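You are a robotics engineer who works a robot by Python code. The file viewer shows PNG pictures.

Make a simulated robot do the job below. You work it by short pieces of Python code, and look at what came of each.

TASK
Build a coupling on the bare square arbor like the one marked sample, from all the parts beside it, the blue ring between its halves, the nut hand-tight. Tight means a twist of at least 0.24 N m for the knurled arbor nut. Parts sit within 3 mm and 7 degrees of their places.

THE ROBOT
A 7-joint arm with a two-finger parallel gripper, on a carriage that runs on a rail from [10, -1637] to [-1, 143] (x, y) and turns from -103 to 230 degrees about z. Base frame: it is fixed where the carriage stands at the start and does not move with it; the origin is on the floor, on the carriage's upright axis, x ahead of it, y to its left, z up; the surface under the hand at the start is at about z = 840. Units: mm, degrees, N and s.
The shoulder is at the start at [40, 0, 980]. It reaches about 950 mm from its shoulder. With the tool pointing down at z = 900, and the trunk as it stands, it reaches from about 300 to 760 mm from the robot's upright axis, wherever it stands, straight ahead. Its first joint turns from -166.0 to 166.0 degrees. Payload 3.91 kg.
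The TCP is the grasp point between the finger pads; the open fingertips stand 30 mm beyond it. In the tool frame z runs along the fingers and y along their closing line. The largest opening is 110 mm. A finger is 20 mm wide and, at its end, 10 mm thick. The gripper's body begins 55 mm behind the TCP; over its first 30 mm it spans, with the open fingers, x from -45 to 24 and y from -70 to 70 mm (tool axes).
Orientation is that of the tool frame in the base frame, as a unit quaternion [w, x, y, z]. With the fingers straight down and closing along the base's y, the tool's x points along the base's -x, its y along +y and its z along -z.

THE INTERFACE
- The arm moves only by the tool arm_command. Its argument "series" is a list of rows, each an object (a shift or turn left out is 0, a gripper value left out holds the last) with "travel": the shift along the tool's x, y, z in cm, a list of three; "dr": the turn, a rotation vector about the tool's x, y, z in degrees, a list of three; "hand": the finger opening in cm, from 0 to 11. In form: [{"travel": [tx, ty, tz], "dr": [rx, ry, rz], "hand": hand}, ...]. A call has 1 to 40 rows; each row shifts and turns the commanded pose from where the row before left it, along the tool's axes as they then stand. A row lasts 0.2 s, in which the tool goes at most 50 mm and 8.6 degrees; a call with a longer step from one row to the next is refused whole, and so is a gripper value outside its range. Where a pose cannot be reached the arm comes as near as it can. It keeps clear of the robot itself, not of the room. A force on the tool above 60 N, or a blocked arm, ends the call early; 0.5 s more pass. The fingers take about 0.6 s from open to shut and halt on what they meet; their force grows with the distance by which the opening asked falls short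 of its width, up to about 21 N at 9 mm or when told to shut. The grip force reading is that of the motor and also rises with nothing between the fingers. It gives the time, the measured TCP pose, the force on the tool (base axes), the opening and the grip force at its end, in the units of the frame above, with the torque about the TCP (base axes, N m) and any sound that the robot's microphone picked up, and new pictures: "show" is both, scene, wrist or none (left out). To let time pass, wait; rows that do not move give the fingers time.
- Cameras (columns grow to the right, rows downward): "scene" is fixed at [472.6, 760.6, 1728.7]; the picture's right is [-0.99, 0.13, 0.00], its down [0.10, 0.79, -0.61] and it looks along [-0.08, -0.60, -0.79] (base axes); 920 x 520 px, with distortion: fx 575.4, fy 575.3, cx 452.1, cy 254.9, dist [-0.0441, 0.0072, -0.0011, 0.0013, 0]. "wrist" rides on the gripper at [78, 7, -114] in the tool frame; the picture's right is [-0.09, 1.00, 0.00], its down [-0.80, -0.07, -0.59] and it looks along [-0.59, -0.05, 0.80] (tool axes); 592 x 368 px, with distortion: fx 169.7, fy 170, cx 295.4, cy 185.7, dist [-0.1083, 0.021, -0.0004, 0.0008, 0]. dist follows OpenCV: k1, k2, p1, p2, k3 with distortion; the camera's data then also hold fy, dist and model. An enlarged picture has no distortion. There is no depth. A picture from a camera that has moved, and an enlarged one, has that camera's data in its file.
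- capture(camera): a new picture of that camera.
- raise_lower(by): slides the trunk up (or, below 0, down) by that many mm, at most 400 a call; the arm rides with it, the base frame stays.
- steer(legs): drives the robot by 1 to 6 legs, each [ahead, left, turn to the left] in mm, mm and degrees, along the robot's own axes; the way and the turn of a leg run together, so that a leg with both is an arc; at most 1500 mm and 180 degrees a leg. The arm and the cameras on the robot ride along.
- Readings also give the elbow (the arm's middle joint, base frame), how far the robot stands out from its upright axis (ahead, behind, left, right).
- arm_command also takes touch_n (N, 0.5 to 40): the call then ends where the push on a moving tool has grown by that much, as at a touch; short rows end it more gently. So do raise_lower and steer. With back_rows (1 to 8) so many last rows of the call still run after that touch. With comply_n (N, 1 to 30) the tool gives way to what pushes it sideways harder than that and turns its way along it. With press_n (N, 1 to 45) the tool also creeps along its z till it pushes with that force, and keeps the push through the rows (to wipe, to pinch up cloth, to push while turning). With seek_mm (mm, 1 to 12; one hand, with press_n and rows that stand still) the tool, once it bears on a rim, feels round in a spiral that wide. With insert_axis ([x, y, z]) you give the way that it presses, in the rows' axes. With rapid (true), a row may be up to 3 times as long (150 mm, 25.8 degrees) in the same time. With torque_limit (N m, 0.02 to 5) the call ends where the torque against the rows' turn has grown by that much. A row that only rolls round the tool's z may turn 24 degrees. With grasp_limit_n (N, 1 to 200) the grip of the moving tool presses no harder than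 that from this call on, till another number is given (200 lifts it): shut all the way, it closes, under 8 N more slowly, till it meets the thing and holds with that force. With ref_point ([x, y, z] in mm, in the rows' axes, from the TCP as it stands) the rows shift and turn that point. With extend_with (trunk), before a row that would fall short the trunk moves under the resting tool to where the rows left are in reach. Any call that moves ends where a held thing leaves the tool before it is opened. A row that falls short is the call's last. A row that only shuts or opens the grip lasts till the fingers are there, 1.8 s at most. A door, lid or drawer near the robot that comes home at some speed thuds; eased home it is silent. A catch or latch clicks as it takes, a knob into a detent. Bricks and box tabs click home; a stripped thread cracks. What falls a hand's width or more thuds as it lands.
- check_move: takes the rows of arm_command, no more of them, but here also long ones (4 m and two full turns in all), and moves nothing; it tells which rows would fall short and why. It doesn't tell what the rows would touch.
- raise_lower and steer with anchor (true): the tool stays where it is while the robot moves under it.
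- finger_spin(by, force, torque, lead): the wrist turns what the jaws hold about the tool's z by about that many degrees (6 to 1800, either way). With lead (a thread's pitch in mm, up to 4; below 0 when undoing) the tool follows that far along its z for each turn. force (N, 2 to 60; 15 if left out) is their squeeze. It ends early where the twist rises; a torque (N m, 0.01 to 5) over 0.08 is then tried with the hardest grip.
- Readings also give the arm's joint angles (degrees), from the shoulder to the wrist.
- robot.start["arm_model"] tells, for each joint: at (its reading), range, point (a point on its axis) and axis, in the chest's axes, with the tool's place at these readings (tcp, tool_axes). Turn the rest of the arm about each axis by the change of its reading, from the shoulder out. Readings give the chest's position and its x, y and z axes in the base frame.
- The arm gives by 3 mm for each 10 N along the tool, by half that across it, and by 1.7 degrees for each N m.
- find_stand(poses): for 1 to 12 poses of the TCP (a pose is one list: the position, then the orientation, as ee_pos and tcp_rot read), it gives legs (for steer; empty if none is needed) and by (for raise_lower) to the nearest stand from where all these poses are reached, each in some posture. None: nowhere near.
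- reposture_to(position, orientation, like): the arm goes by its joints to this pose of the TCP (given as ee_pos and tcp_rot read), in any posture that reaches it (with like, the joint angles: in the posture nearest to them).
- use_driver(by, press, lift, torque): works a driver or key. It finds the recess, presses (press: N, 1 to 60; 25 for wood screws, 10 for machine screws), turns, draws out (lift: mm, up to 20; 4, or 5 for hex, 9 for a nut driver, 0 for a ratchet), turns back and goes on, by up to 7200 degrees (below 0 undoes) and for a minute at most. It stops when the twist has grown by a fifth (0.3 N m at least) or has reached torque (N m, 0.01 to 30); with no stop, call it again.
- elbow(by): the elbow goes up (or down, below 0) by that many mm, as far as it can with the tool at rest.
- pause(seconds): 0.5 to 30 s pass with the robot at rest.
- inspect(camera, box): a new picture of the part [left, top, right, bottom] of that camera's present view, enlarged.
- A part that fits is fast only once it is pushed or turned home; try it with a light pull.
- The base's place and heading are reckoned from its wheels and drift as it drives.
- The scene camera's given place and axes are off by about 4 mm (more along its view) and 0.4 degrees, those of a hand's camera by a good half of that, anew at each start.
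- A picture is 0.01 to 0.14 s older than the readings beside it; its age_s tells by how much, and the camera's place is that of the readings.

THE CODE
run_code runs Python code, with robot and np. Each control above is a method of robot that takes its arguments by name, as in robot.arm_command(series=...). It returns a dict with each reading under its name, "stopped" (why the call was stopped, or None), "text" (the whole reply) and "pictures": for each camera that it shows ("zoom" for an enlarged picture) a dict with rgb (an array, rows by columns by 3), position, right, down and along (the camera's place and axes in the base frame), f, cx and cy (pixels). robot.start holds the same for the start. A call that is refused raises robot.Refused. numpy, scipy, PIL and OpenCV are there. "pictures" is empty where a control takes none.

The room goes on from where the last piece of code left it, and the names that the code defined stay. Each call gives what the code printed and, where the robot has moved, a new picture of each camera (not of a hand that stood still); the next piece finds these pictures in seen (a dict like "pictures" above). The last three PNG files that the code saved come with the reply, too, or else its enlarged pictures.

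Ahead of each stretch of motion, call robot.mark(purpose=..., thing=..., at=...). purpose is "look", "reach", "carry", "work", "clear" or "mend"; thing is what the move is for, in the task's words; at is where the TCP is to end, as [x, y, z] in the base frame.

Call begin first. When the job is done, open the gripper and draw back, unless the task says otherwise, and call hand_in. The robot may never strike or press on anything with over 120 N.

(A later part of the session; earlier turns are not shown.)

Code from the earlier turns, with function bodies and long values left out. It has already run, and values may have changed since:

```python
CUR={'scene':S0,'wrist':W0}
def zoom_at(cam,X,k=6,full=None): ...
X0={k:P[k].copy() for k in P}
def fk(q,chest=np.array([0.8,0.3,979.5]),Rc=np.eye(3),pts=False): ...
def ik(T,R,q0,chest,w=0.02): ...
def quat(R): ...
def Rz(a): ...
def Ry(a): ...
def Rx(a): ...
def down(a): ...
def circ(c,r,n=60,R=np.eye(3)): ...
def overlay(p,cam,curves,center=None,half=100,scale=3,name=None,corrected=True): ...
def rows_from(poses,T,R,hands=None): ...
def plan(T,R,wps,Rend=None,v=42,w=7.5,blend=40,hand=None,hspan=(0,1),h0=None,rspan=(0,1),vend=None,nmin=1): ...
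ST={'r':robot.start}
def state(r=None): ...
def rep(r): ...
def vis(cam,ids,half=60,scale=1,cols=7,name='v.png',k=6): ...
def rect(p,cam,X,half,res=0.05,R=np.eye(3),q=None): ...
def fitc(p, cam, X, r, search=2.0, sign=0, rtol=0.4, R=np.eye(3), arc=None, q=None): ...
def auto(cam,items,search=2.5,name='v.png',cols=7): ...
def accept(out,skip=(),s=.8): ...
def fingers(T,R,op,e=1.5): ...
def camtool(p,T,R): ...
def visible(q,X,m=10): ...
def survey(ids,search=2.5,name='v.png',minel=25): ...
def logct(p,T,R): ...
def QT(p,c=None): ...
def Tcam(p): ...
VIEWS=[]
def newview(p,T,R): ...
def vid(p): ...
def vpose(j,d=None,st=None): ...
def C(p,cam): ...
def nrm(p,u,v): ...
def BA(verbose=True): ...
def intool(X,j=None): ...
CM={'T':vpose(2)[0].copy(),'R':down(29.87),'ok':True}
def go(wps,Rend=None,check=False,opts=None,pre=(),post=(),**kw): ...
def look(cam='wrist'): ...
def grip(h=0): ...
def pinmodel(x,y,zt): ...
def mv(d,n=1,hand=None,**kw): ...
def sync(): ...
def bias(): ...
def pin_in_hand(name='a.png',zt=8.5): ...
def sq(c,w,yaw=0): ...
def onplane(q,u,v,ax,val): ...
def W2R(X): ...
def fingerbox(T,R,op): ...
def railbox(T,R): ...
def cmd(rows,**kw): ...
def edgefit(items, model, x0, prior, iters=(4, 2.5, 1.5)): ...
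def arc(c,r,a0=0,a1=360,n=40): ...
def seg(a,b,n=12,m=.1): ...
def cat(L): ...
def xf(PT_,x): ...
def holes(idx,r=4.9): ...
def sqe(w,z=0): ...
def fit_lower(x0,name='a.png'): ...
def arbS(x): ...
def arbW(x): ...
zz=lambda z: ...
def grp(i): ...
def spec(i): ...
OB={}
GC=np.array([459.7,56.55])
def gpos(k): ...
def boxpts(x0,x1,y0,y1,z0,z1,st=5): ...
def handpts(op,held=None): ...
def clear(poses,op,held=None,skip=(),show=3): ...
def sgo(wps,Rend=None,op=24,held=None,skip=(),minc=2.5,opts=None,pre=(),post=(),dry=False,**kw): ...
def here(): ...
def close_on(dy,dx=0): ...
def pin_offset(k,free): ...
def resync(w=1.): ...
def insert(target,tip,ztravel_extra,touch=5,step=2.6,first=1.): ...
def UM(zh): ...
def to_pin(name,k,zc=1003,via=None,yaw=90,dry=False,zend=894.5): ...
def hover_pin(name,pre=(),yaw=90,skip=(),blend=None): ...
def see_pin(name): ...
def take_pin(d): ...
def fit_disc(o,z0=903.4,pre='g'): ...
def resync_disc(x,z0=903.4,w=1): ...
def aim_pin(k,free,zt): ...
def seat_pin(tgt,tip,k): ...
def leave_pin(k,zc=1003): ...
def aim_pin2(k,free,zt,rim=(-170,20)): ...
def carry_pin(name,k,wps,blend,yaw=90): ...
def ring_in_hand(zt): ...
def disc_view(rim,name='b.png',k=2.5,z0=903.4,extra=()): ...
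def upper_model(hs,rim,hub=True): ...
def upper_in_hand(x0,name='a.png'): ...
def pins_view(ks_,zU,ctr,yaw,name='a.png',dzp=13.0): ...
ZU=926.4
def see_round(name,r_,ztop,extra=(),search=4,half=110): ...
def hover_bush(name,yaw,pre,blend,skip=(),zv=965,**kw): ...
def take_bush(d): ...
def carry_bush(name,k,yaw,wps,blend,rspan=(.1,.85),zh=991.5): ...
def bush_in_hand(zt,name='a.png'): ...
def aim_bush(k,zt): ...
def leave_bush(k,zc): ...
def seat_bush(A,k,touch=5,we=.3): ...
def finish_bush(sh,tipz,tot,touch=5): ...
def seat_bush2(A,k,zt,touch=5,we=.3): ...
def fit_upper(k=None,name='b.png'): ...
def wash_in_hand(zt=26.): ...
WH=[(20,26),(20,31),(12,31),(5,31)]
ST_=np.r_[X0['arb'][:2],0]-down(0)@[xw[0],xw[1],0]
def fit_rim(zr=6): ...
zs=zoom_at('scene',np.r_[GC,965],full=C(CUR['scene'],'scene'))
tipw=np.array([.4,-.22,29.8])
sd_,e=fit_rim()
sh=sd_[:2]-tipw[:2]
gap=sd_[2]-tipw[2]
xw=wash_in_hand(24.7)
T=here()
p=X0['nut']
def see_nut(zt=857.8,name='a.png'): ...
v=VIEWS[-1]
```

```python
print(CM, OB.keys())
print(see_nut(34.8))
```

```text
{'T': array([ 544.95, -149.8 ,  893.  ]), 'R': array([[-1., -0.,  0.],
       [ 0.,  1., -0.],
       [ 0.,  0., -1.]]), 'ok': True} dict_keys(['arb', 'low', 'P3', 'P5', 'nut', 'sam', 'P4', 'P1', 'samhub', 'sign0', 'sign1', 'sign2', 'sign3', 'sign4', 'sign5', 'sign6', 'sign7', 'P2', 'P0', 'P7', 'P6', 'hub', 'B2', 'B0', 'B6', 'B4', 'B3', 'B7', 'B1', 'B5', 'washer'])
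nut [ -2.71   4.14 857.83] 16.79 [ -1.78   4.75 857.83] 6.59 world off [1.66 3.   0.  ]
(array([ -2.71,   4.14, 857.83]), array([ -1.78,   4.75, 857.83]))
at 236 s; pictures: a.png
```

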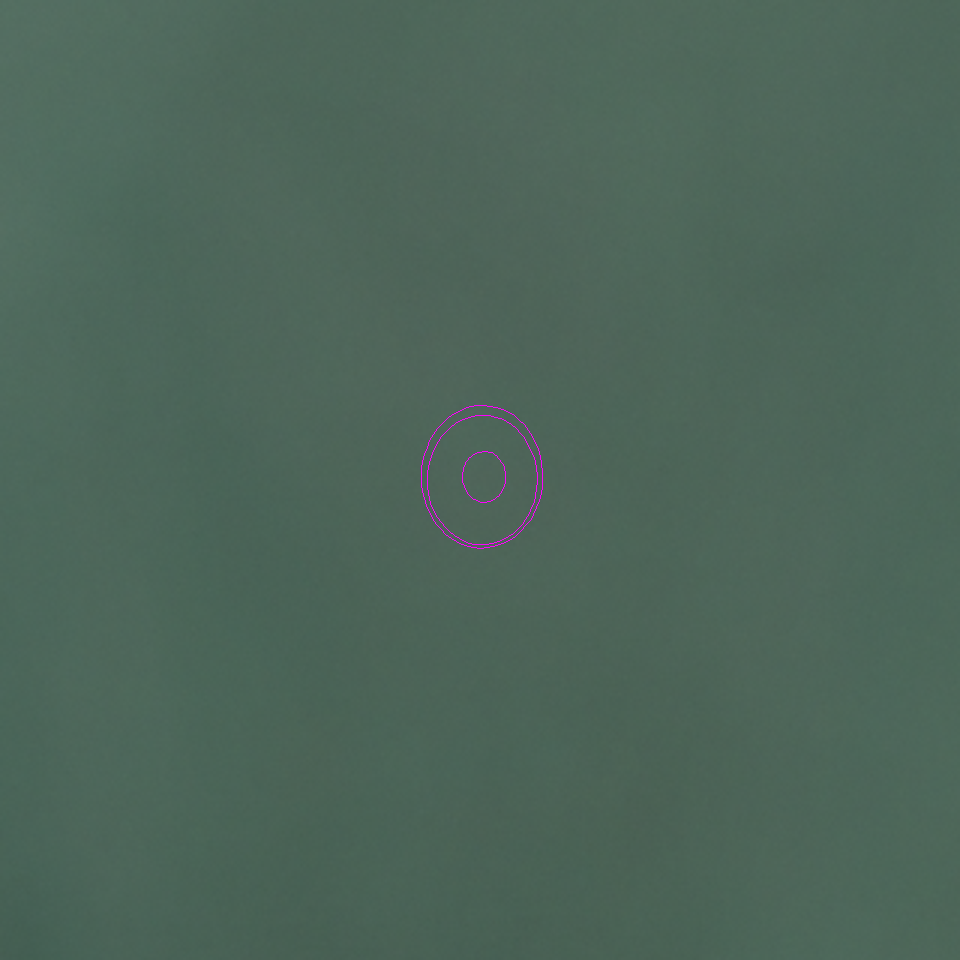

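```python
a=see_nut()
from PIL import Image
Image.fromarray(CUR['wrist']['rgb']).resize((1184,736)).save('w.png')
Image.fromarray(look('scene')['rgb']).resize((1840,1040)).save('s.png')
```

```text
nut [-2.59  3.22 34.83] 17.73 [-2.62  3.22 34.83] 6.19 world off [1.81 1.87 0.  ]
at 236 s; pictures: a.png, w.png, s.png
```

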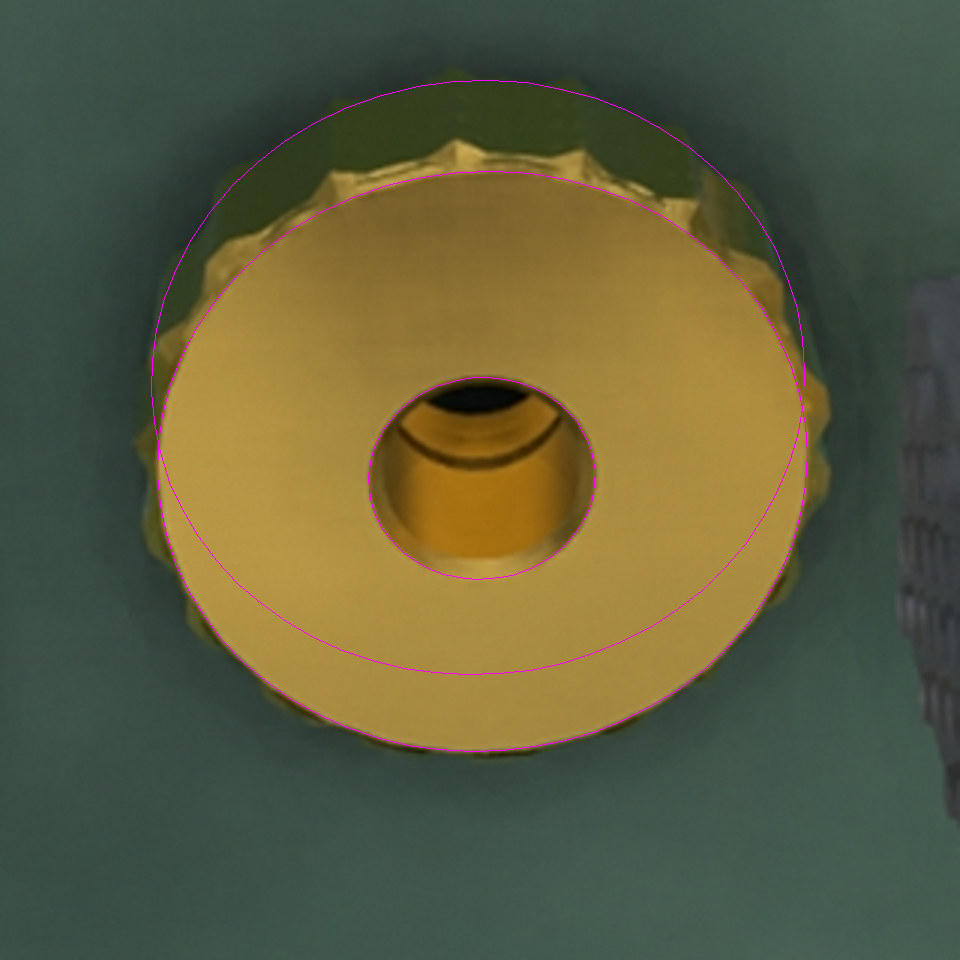

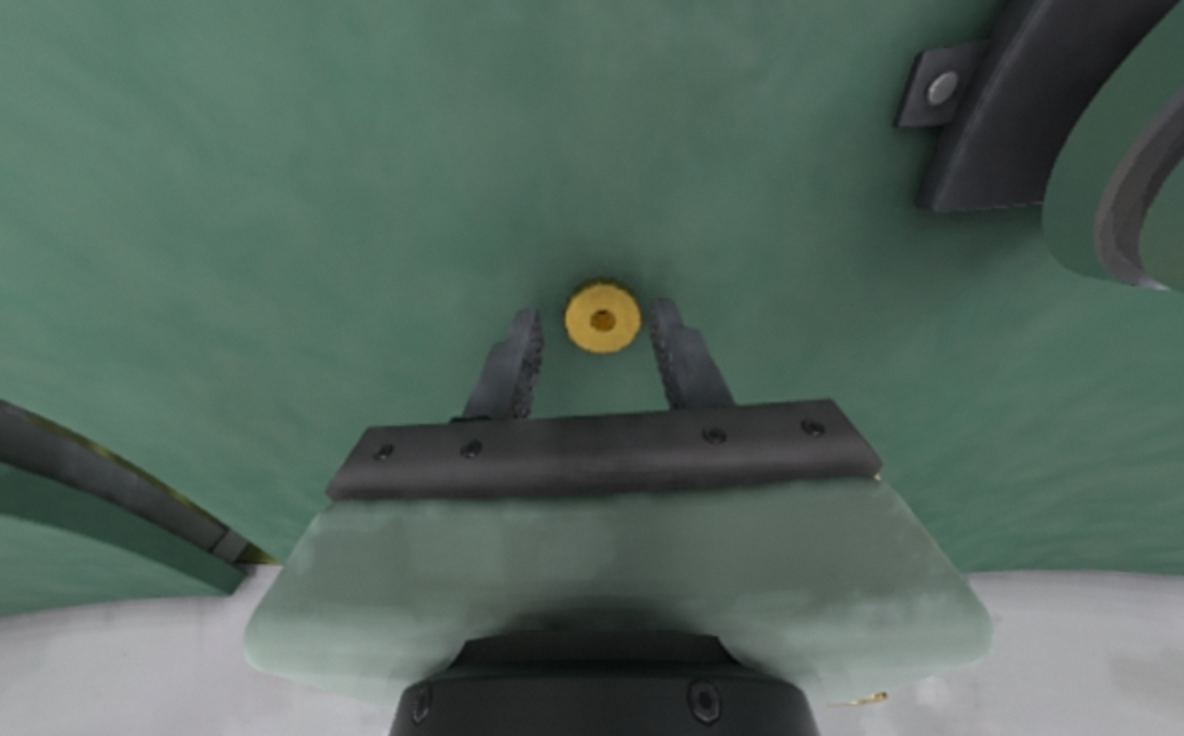

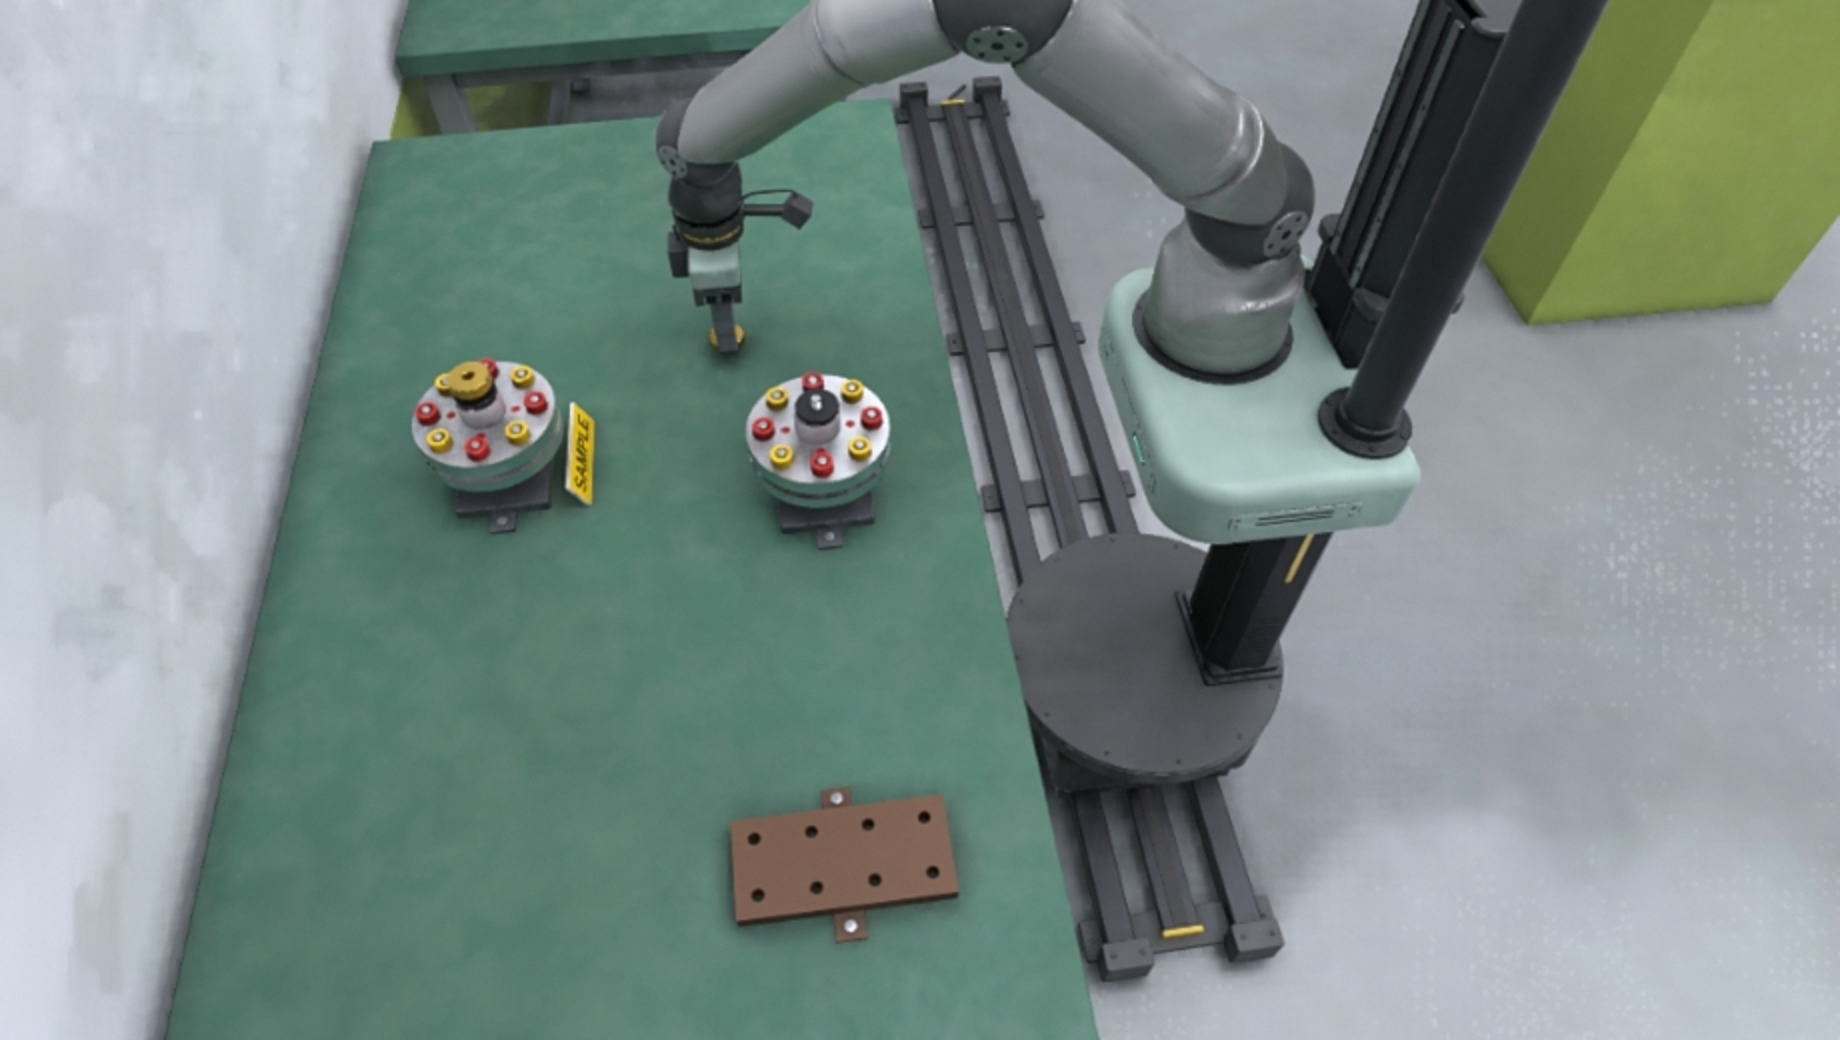

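```python
robot.mark(purpose='reach',thing='knurled arbor nut',at=[546,-149,876])
r=cmd([{'travel':[-.10,.10,.8]},{'travel':[-.06,.05,.6]},{'travel':[0,0,.28]},{}])
a=see_nut()
```

```text
t 236.4 T [ 547.1 -150.   876.5] yaw -0.34 z [-0.  0. -1.] F [0.6, 0.9, -0.4] M [-0.02, -0.02, -0.02] op 49.7 gf 0.0 q [-19.5, 43.6, -39.9, 104.3, 37.8, 46.3, -39.5]  
   ["joints allow a turn about the tool's z of: [230.0, -210.0]"]
   read-cmd [ 0.55 -1.7   0.3 ] [ 0.    0.11 -0.34]
nut [ 0.15  0.77 18.41] 17.79 [ 0.1   0.76 18.41] 6.21 world off [1.59 1.58 0.  ]
at 236 s; pictures: scene, wrist, a.png
```

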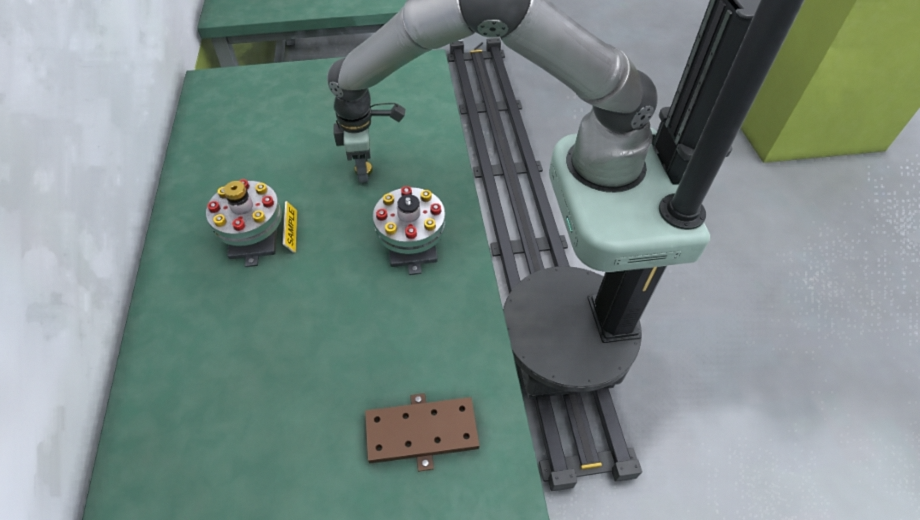

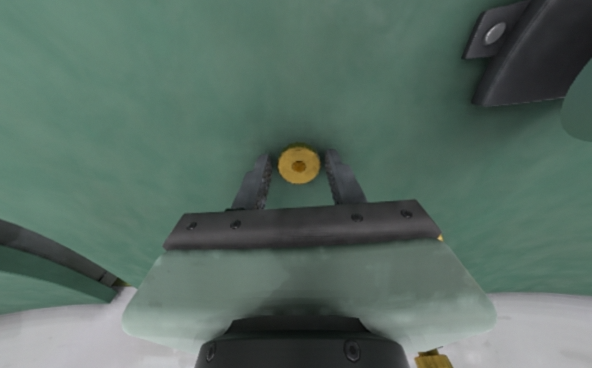

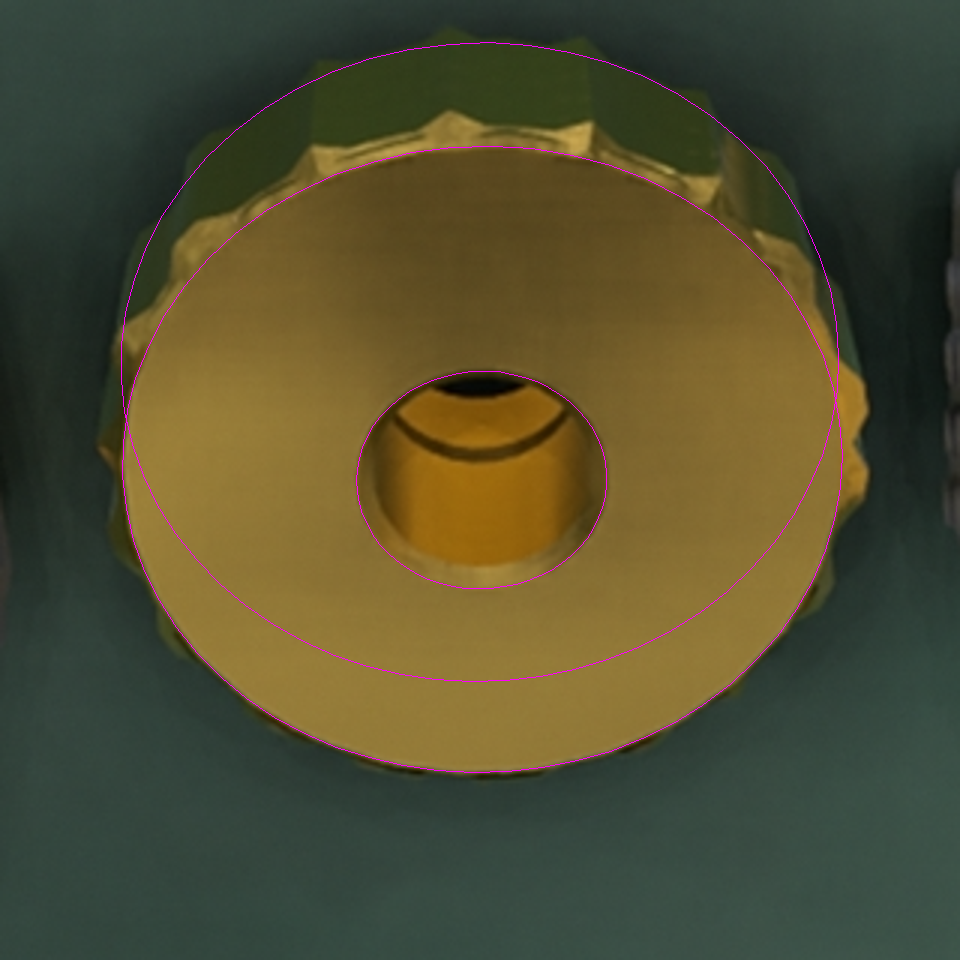

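```python
r=cmd([{'hand':0}],grasp_limit_n=200)
a=see_nut()
```

```text
t 237.4 T [ 547.1 -150.1  876.6] yaw -0.34 z [-0.  0. -1.] F [-0.3, -0.3, -0.2] M [-0.02, -0.03, 0.03] op 35.5 gf 21.1 q [-19.5, 43.6, -39.9, 104.3, 37.8, 46.2, -39.5]  
   ['mean force: [-0.07, -0.03, 0.23]', "joints allow a turn about the tool's z of: [230.0, -210.0]"]
   read-cmd [ 0.55 -1.8   0.4 ] [ 0.    0.11 -0.34]
nut [ 0.33 -0.25 18.47] 17.73 [ 0.29 -0.27 18.47] 6.2 world off [1.42 0.52 0.  ]
at 237 s; pictures: scene, wrist, a.png
```

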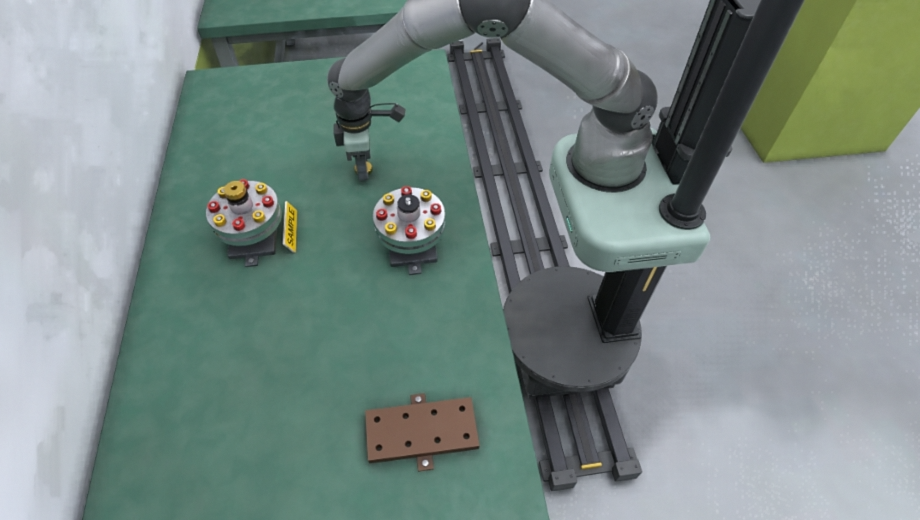

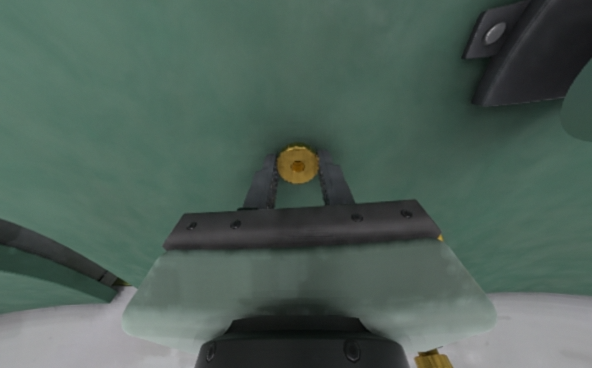

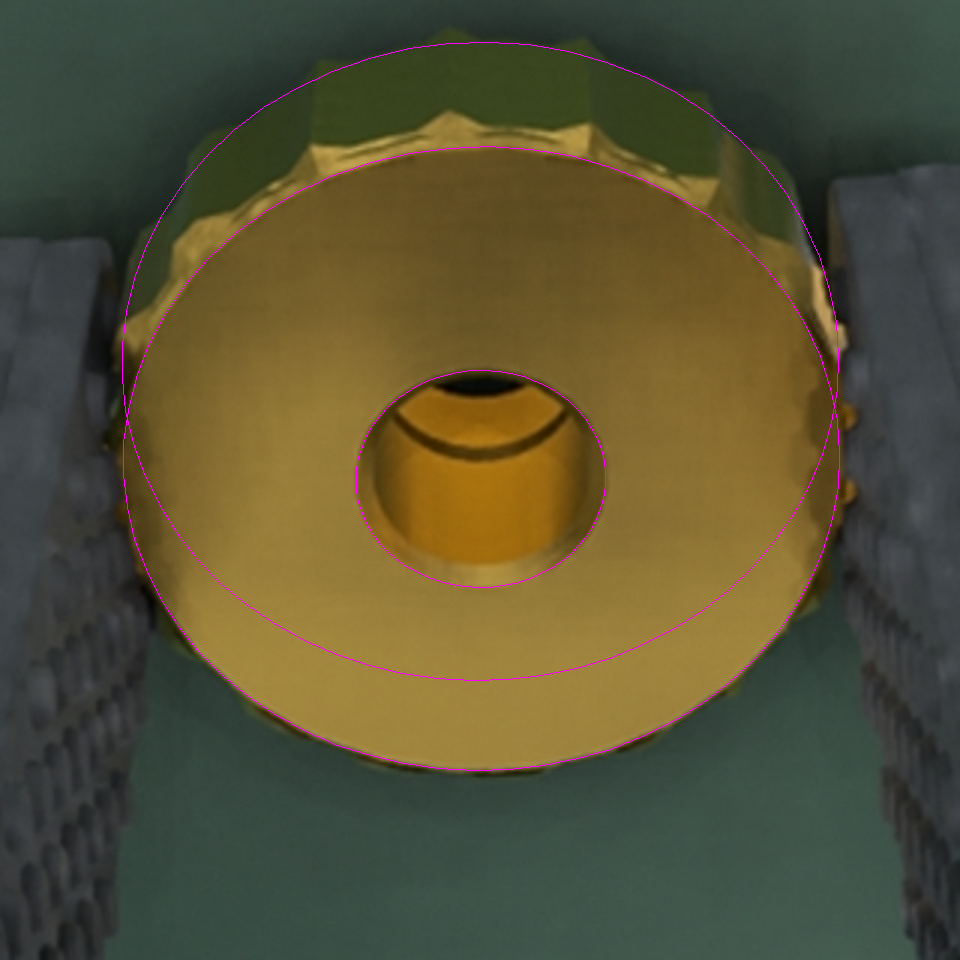

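```python
OB.pop('nut',None)
h=here()
tgt=np.r_[GC,1006.5]
robot.mark(purpose='carry',thing='knurled arbor nut',at=[float(v) for v in W2R(tgt)])
wps=[[h[0]-3,h[1]+8,h[2]+100],[GC[0]+6,GC[1]-16,1024],tgt]
r=sgo(wps,down(105),op=36,held=[(19,18.5),(19,28.5),(11,36.5),(5,36.5),(0.1,36.5)],blend=[70,16],w=8.3,rspan=(0.03,0.97),post=[{},{}])
s,e=fit_rim()
```

```text
clearance [(('held', 'arb'), 4.0), (('held', 'washer'), 14.4), (('finger', 'arb'), 16.6)]
t 241.1 T [ 458.7   55.  1005. ] yaw 104.86 z [-0.    0.01 -1.  ] F [-0.4, -0.4, 0.3] M [0.02, 0.02, 0.0] op 35.5 gf 20.7 q [-35.6, 15.6, -23.3, 115.1, 8.3, 50.7, -96.9]  
   ['mean force: [0.05, -0.07, -0.84]', "joints allow a turn about the tool's z of: [320.0, -80.0]"]
   read-cmd [-1.29 -1.19 -1.5 ] [ 0.32  0.04 -0.14]
  upper [0.94 0.48] dz 1.06 e 0.14
  stud in tool [-0.39 -1.5  39.09] e [-1.36 -0.87 -1.51]
at 241 s; pictures: scene, wrist, b.png
```

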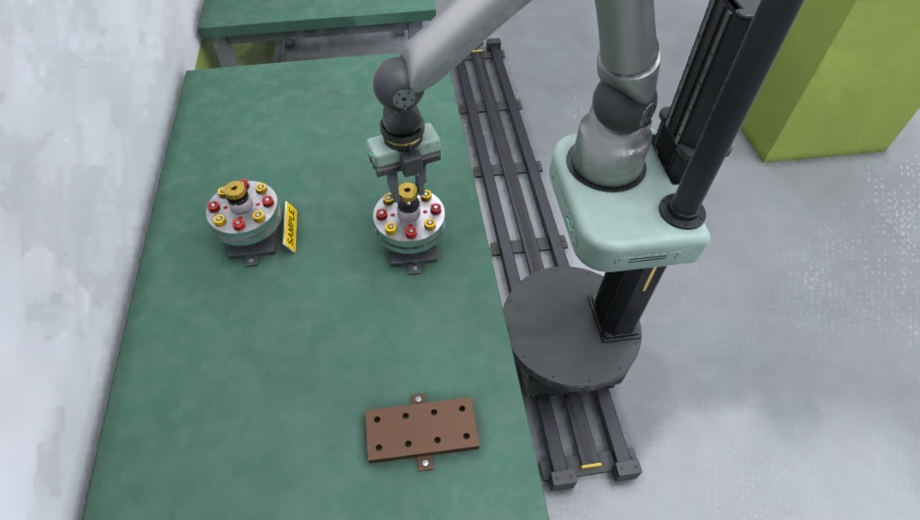

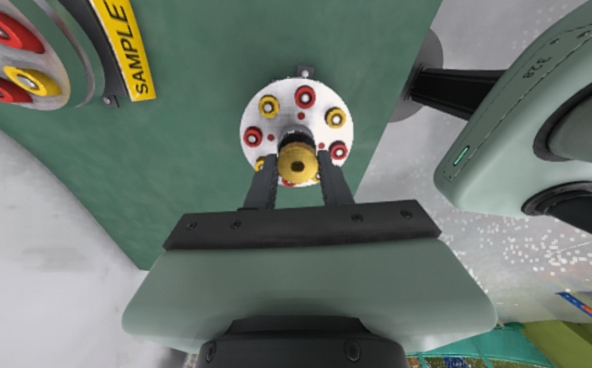

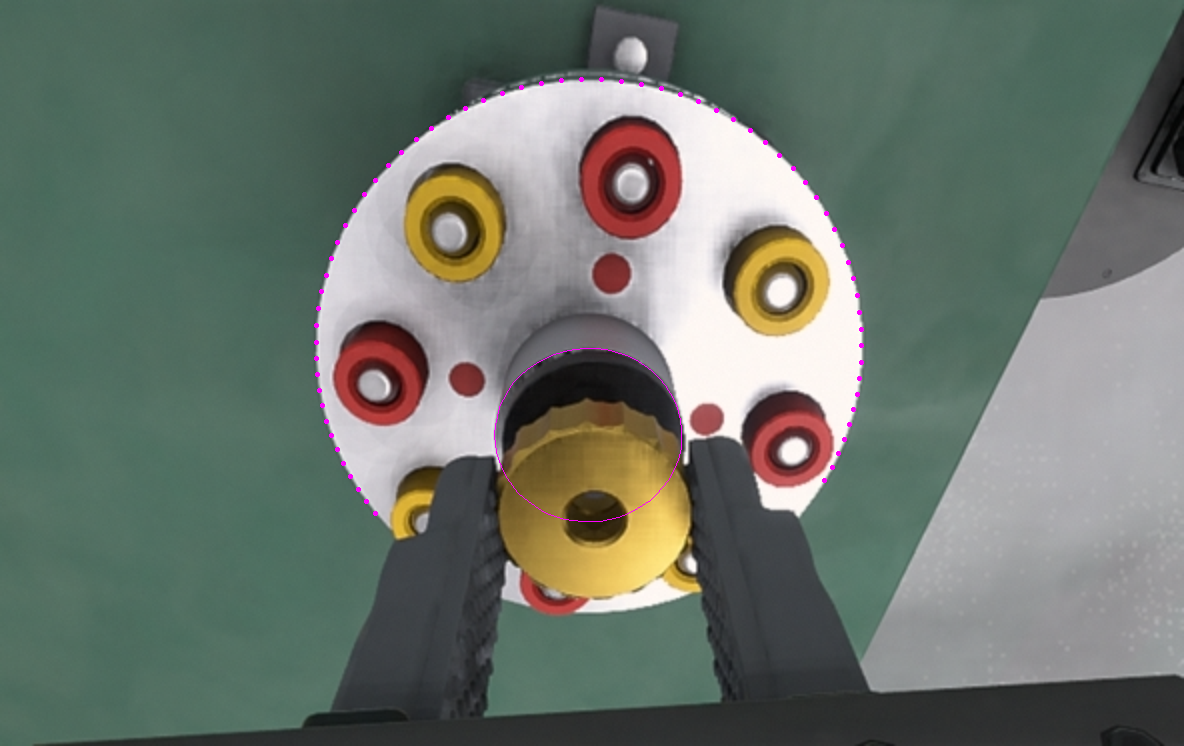

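```python
look('scene')
z=zoom_at('scene',np.r_[GC,966],k=10)
Image.fromarray(z['rgb']).save('s.png')
qf=C(CUR['wrist'],'wrist');T,R=vpose(len(VIEWS)-1)
t=T+R@np.array([.3,-.25,18.47]);z=zoom_at('wrist',t,full=qf)
c,rr,sc=fitc(z,'wrist',t,17.75,search=2,sign=0,rtol=.6);c1,r1,s1=fitc(z,'wrist',c,6.2,search=1,sign=0,rtol=.4)
overlay(z,'wrist',[circ(c,rr),circ(c1,r1)],center=c,half=160,scale=3,name='a.png');print(intool(c),rr,intool(c1),r1)
```

```text
[ 0.3  -0.25 18.47] 17.760072483742082 [ 0.36 -0.25 18.47] 6.204633490135257
at 241 s; pictures: s.png, a.png
```

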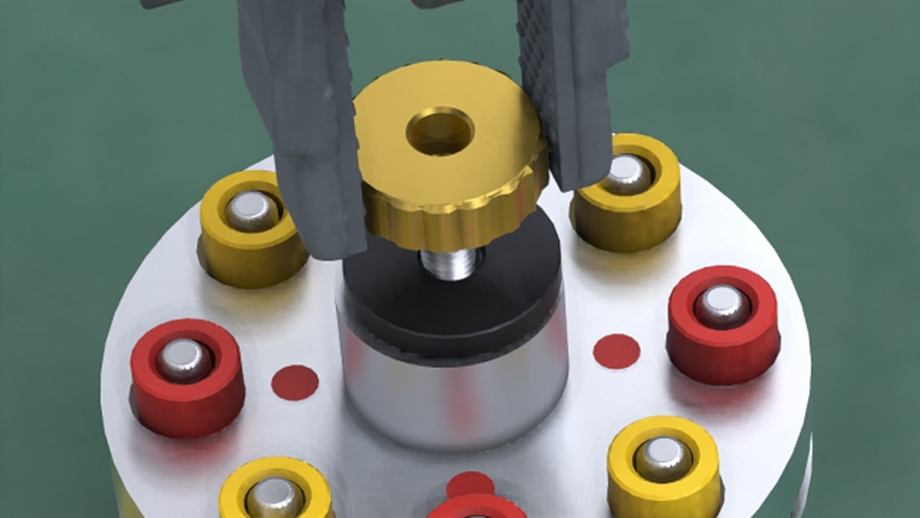

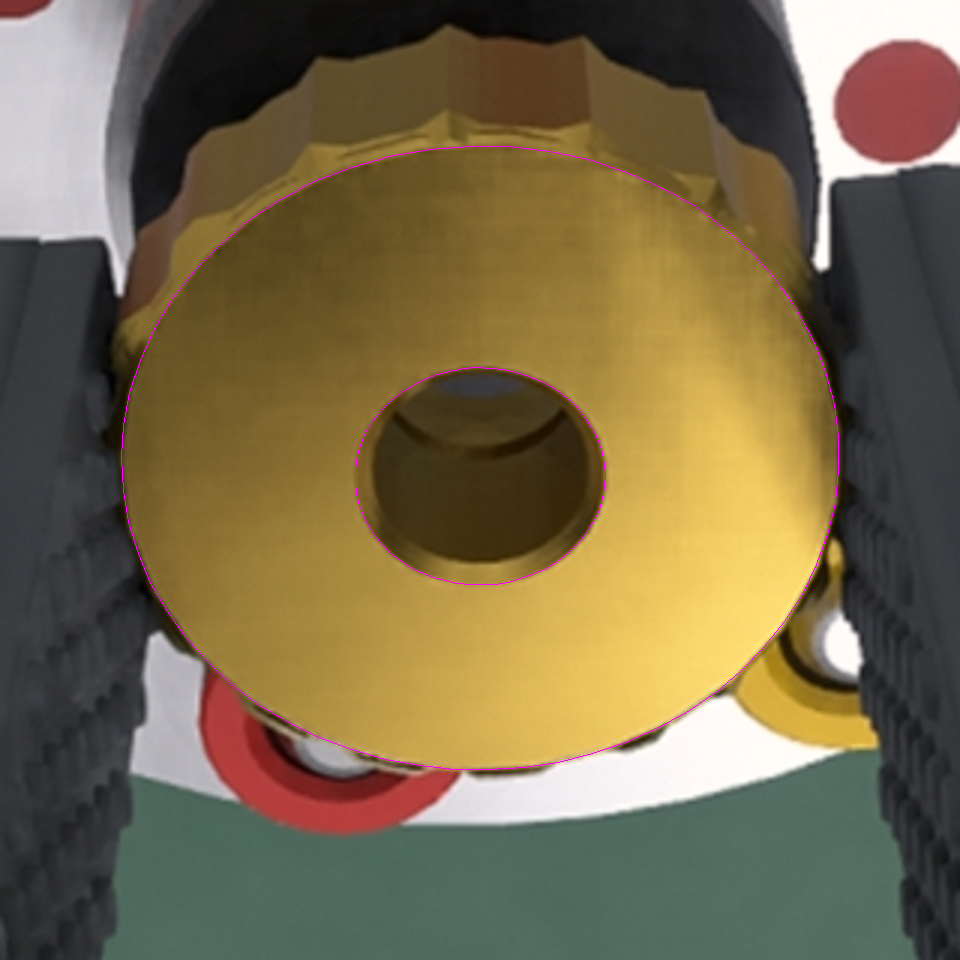

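```python
r=cmd([{'travel':[-.05,-.07,.15]},{'travel':[0,0,.1]},{}],touch_n=3)
s,e=fit_rim()
```

```text
t 241.9 T [ 461.2   57.5 1002.4] yaw 104.86 z [-0.    0.01 -1.  ] F [0.3, 0.5, -1.0] M [-0.01, -0.01, 0.01] op 35.5 gf 21.3 q [-35.5, 16.1, -23.2, 115.0, 8.5, 50.4, -97.0]  
   ["joints allow a turn about the tool's z of: [320.0, -80.0]"]
   read-cmd [ 0.66  0.64 -1.6 ] [ 0.32  0.04 -0.14]
  upper [0.33 0.52] dz 0.69 e 0.13
  stud in tool [ 0.09  0.06 36.54] e [-0.53 -0.65 -1.56]
at 242 s; pictures: scene, wrist, b.png
```

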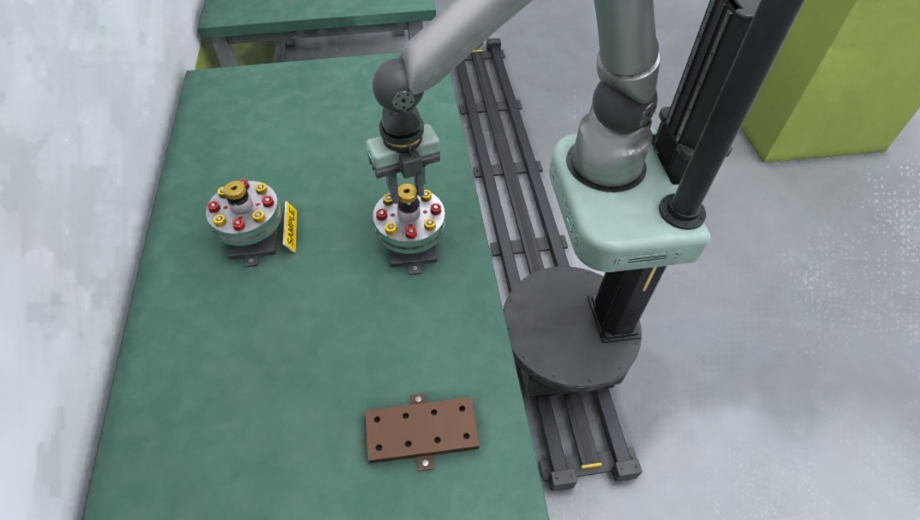

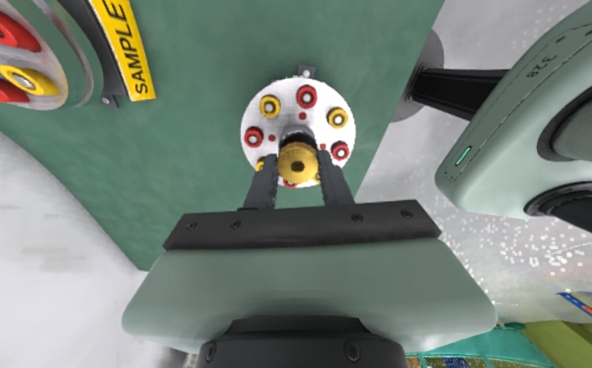

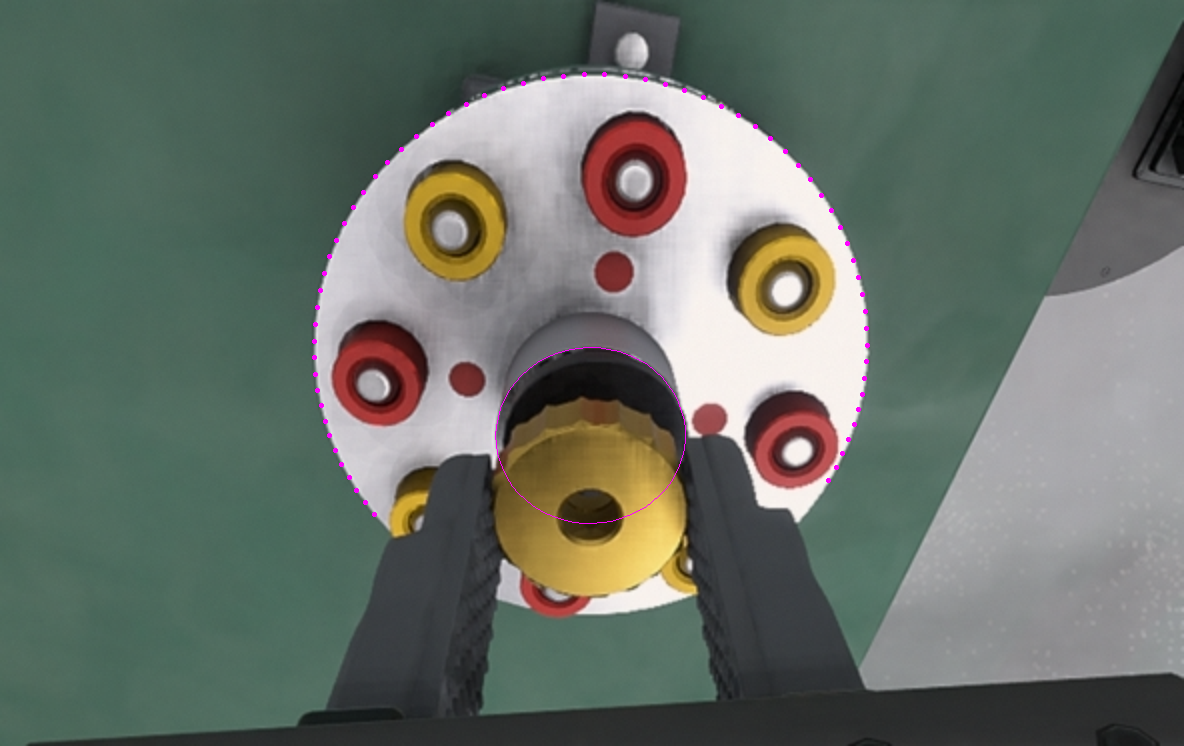

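```python
r=cmd([{'travel':[0,0.01,.15]}]+[{'travel':[0,0,.15]}]*5,touch_n=3)
s,e=fit_rim()
```

```text
t 243.3 T [ 460.4   56.  1001.8] yaw 104.79 z [-0.  0. -1.] F [0.5, 1.0, -0.2] M [0.02, 0.03, 0.02] op 35.4 gf 20.5 q [-35.4, 16.3, -23.1, 115.3, 8.6, 49.9, -97.1] STOP stopped in row 4: the force on the tool changed by as much as was asked; the commanded pose now lies on the row's line, as far along as the tool got
   ["joints allow a turn about the tool's z of: [320.0, -80.0]", "stopped in row 4: the force on the tool changed by as much as was asked; the commanded pose now lies on the row's line, as far along as the tool got"]
   read-cmd [-0.04 -0.83  6.8 ] [ 0.16  0.02 -0.21]
   T reset
  upper [0.7  1.09] dz 1.35 e 0.16
  stud in tool [-0.26 -0.71 33.1 ] e [-1.03 -0.3  -2.8 ]
at 243 s; pictures: scene, wrist, b.png
```

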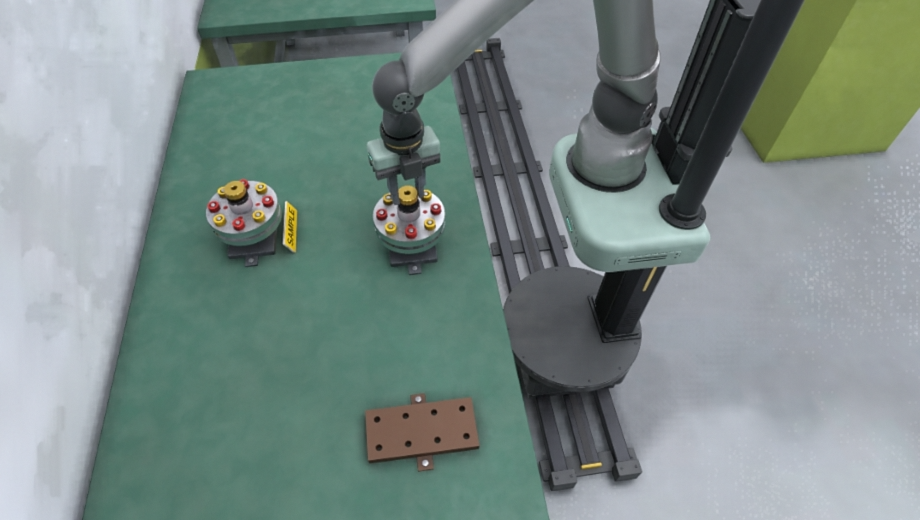

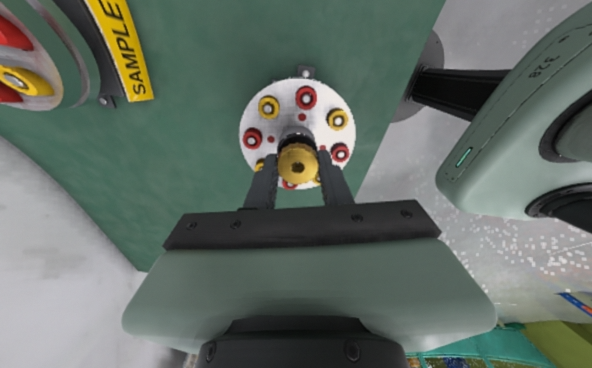

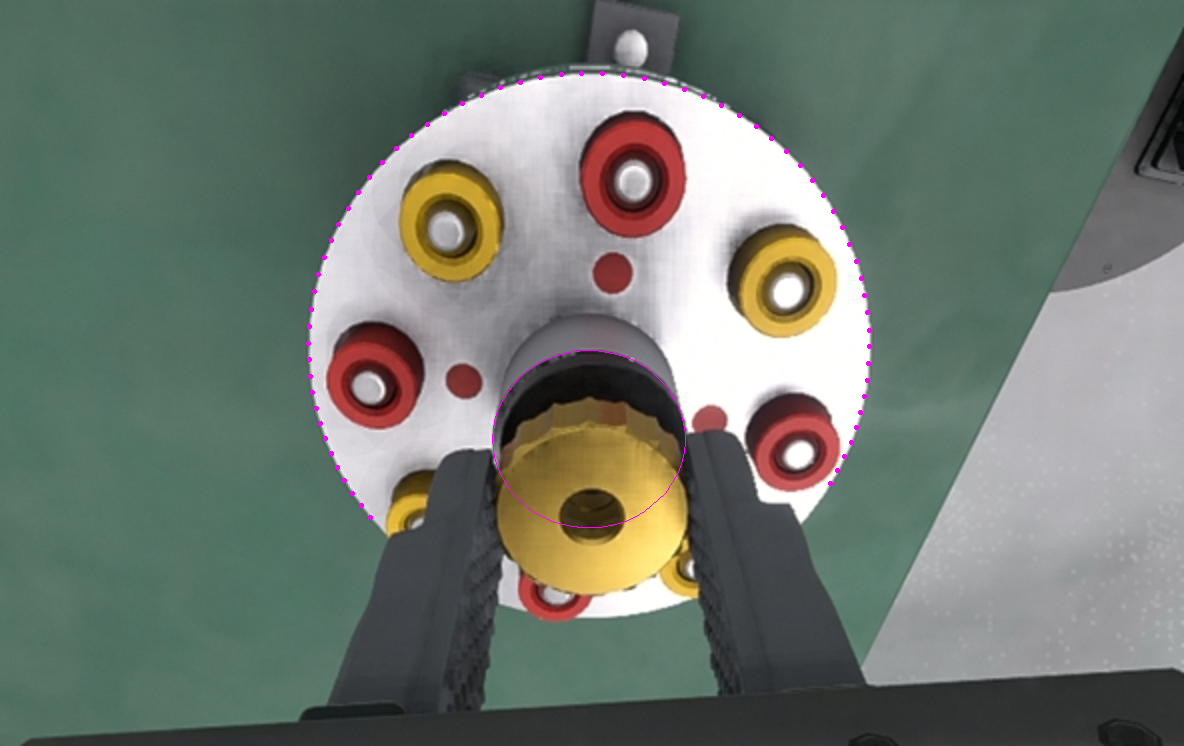

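```python
robot.mark(purpose='work',thing='knurled arbor nut',at=[460,56,998])
rows=[{},{}]+[{'dr':[0,0,a]} for a in [12]+[23.5]*9+[12]]
print(robot.check_move(series=rows)['text'])
r=cmd(rows,press_n=5,torque_limit=0.15)
s,e=fit_rim()
```

```text
every row is in reach
t 246.5 T [ 460.    55.3 1000. ] yaw -130.97 z [-0.  0. -1.] F [0.0, -0.3, 3.1] M [0.01, 0.03, 0.01] op 35.4 gf 21.5 q [-68.2, 29.3, -65.8, 115.3, 32.6, 56.3, 117.0]  
   ["joints allow a turn about the tool's z of: [80.0, -320.0]"]
   read-cmd [-0.4 -0.7 -1.8] [ 0.1   0.05 -0.47]
   T reset
  upper [-0.41  0.46] dz 1.54 e 0.13
  stud in tool [ 0.42 -0.33 32.15] e [-0.05  0.32 -1.95]
at 247 s; pictures: scene, wrist, b.png
```

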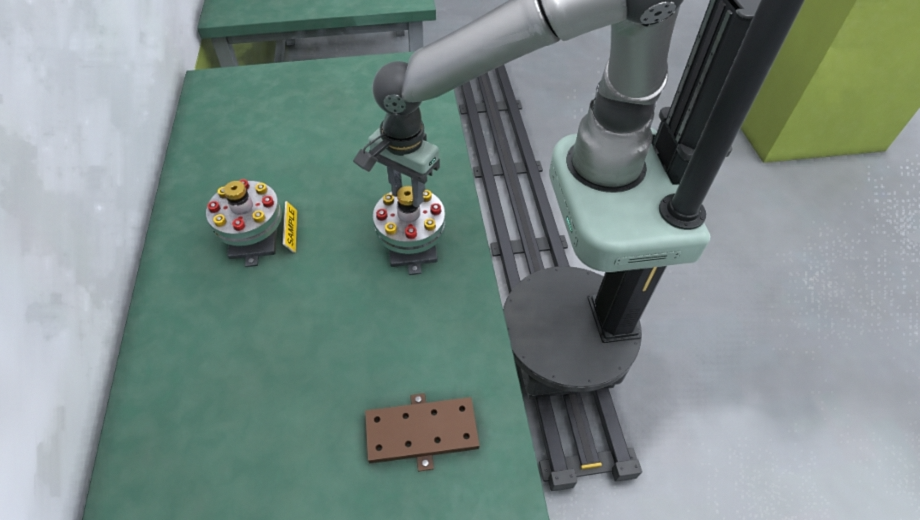

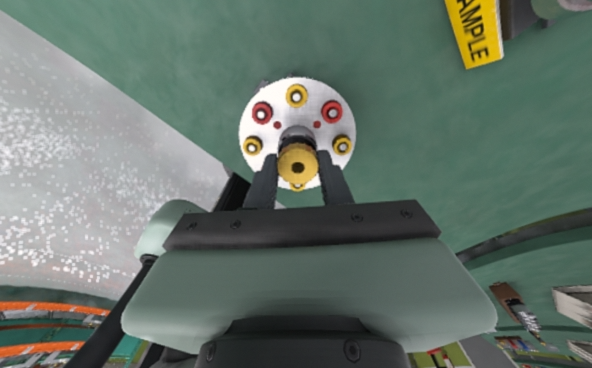

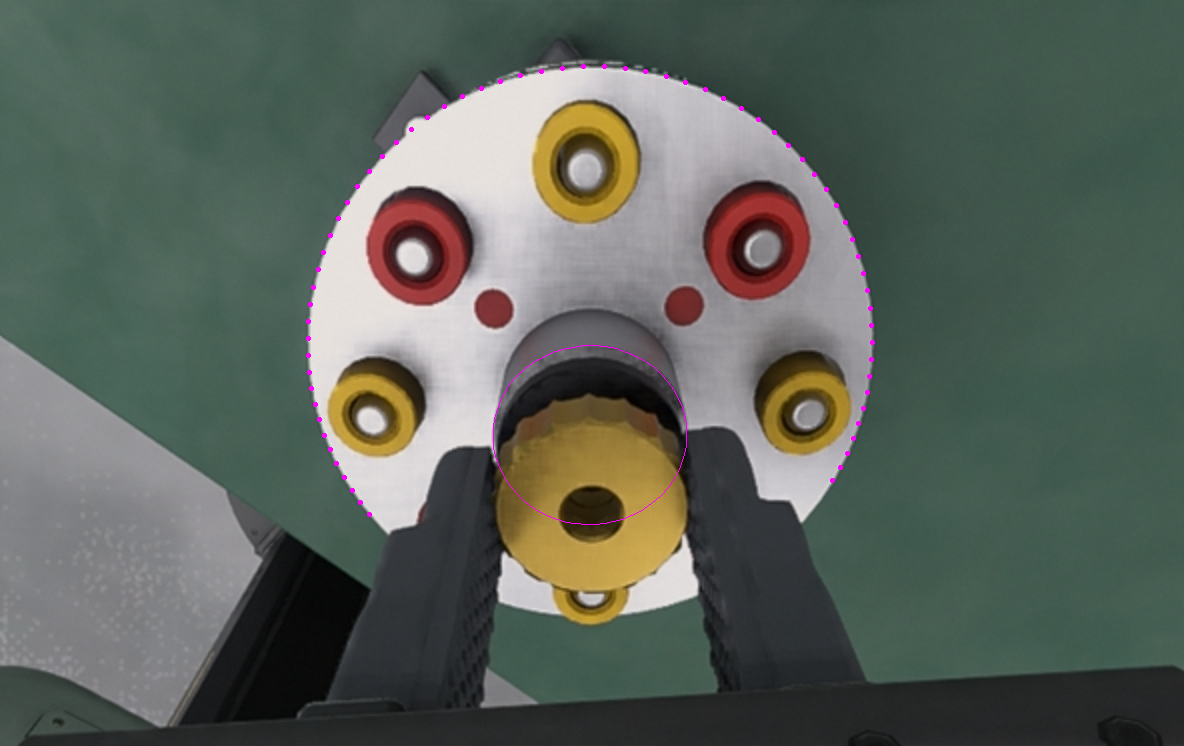

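```python
robot.mark(purpose='work',thing='knurled arbor nut',at=[460,56,992])
r=robot.finger_spin(by=1800,force=15,torque=0.33,lead=1.5)
ST['r']=r;print(r['text']);CM['T'],CM['R']=state();CM['ok']=False
s,e=fit_rim()
look('scene');z=zoom_at('scene',np.r_[GC,955],k=10);Image.fromarray(z['rgb']).save('s.png')
```

```text
clock: 314.1
ee_pos: [460.0, 56.1, 994.2]
tcp_rot: [-0.004, 0.995, -0.101, 0.001]
contact_force: [0.4, 0.3, 0.1]
mean force: [-0.3, 0.18, 0.01]
moment: [0.0, -0.01, 0.0]
opening: 54.4
gripper_force: 0.0
joint angles: [-71.0, 33.7, -71.2, 115.7, 38.6, 58.6, 172.4]
elbow: [148.1, 138.3, 1362.6]
trunk travel left (down, up): [-498.0, 92.0]
robot x, y, heading: [2.5, -60.2, 0.4]
stands out: [560.0, 209.0, 415.0, 1786.0]
chest position: [0.7, -60.5, 1052.8]
chest axes: [[1.0, 0.0023, 0.0], [-0.0023, 1.0, 0.0], [0.0, 0.0, 1.0]]
fingers rolled: 1140.0
strokes: 7
  upper [0.78 0.57] dz 0.43 e 0.14
  stud in tool [ 0.68 -0.7  27.96] e [-0.88 -0.69 -0.35]
at 314 s; pictures: scene, wrist, b.png, s.png
```

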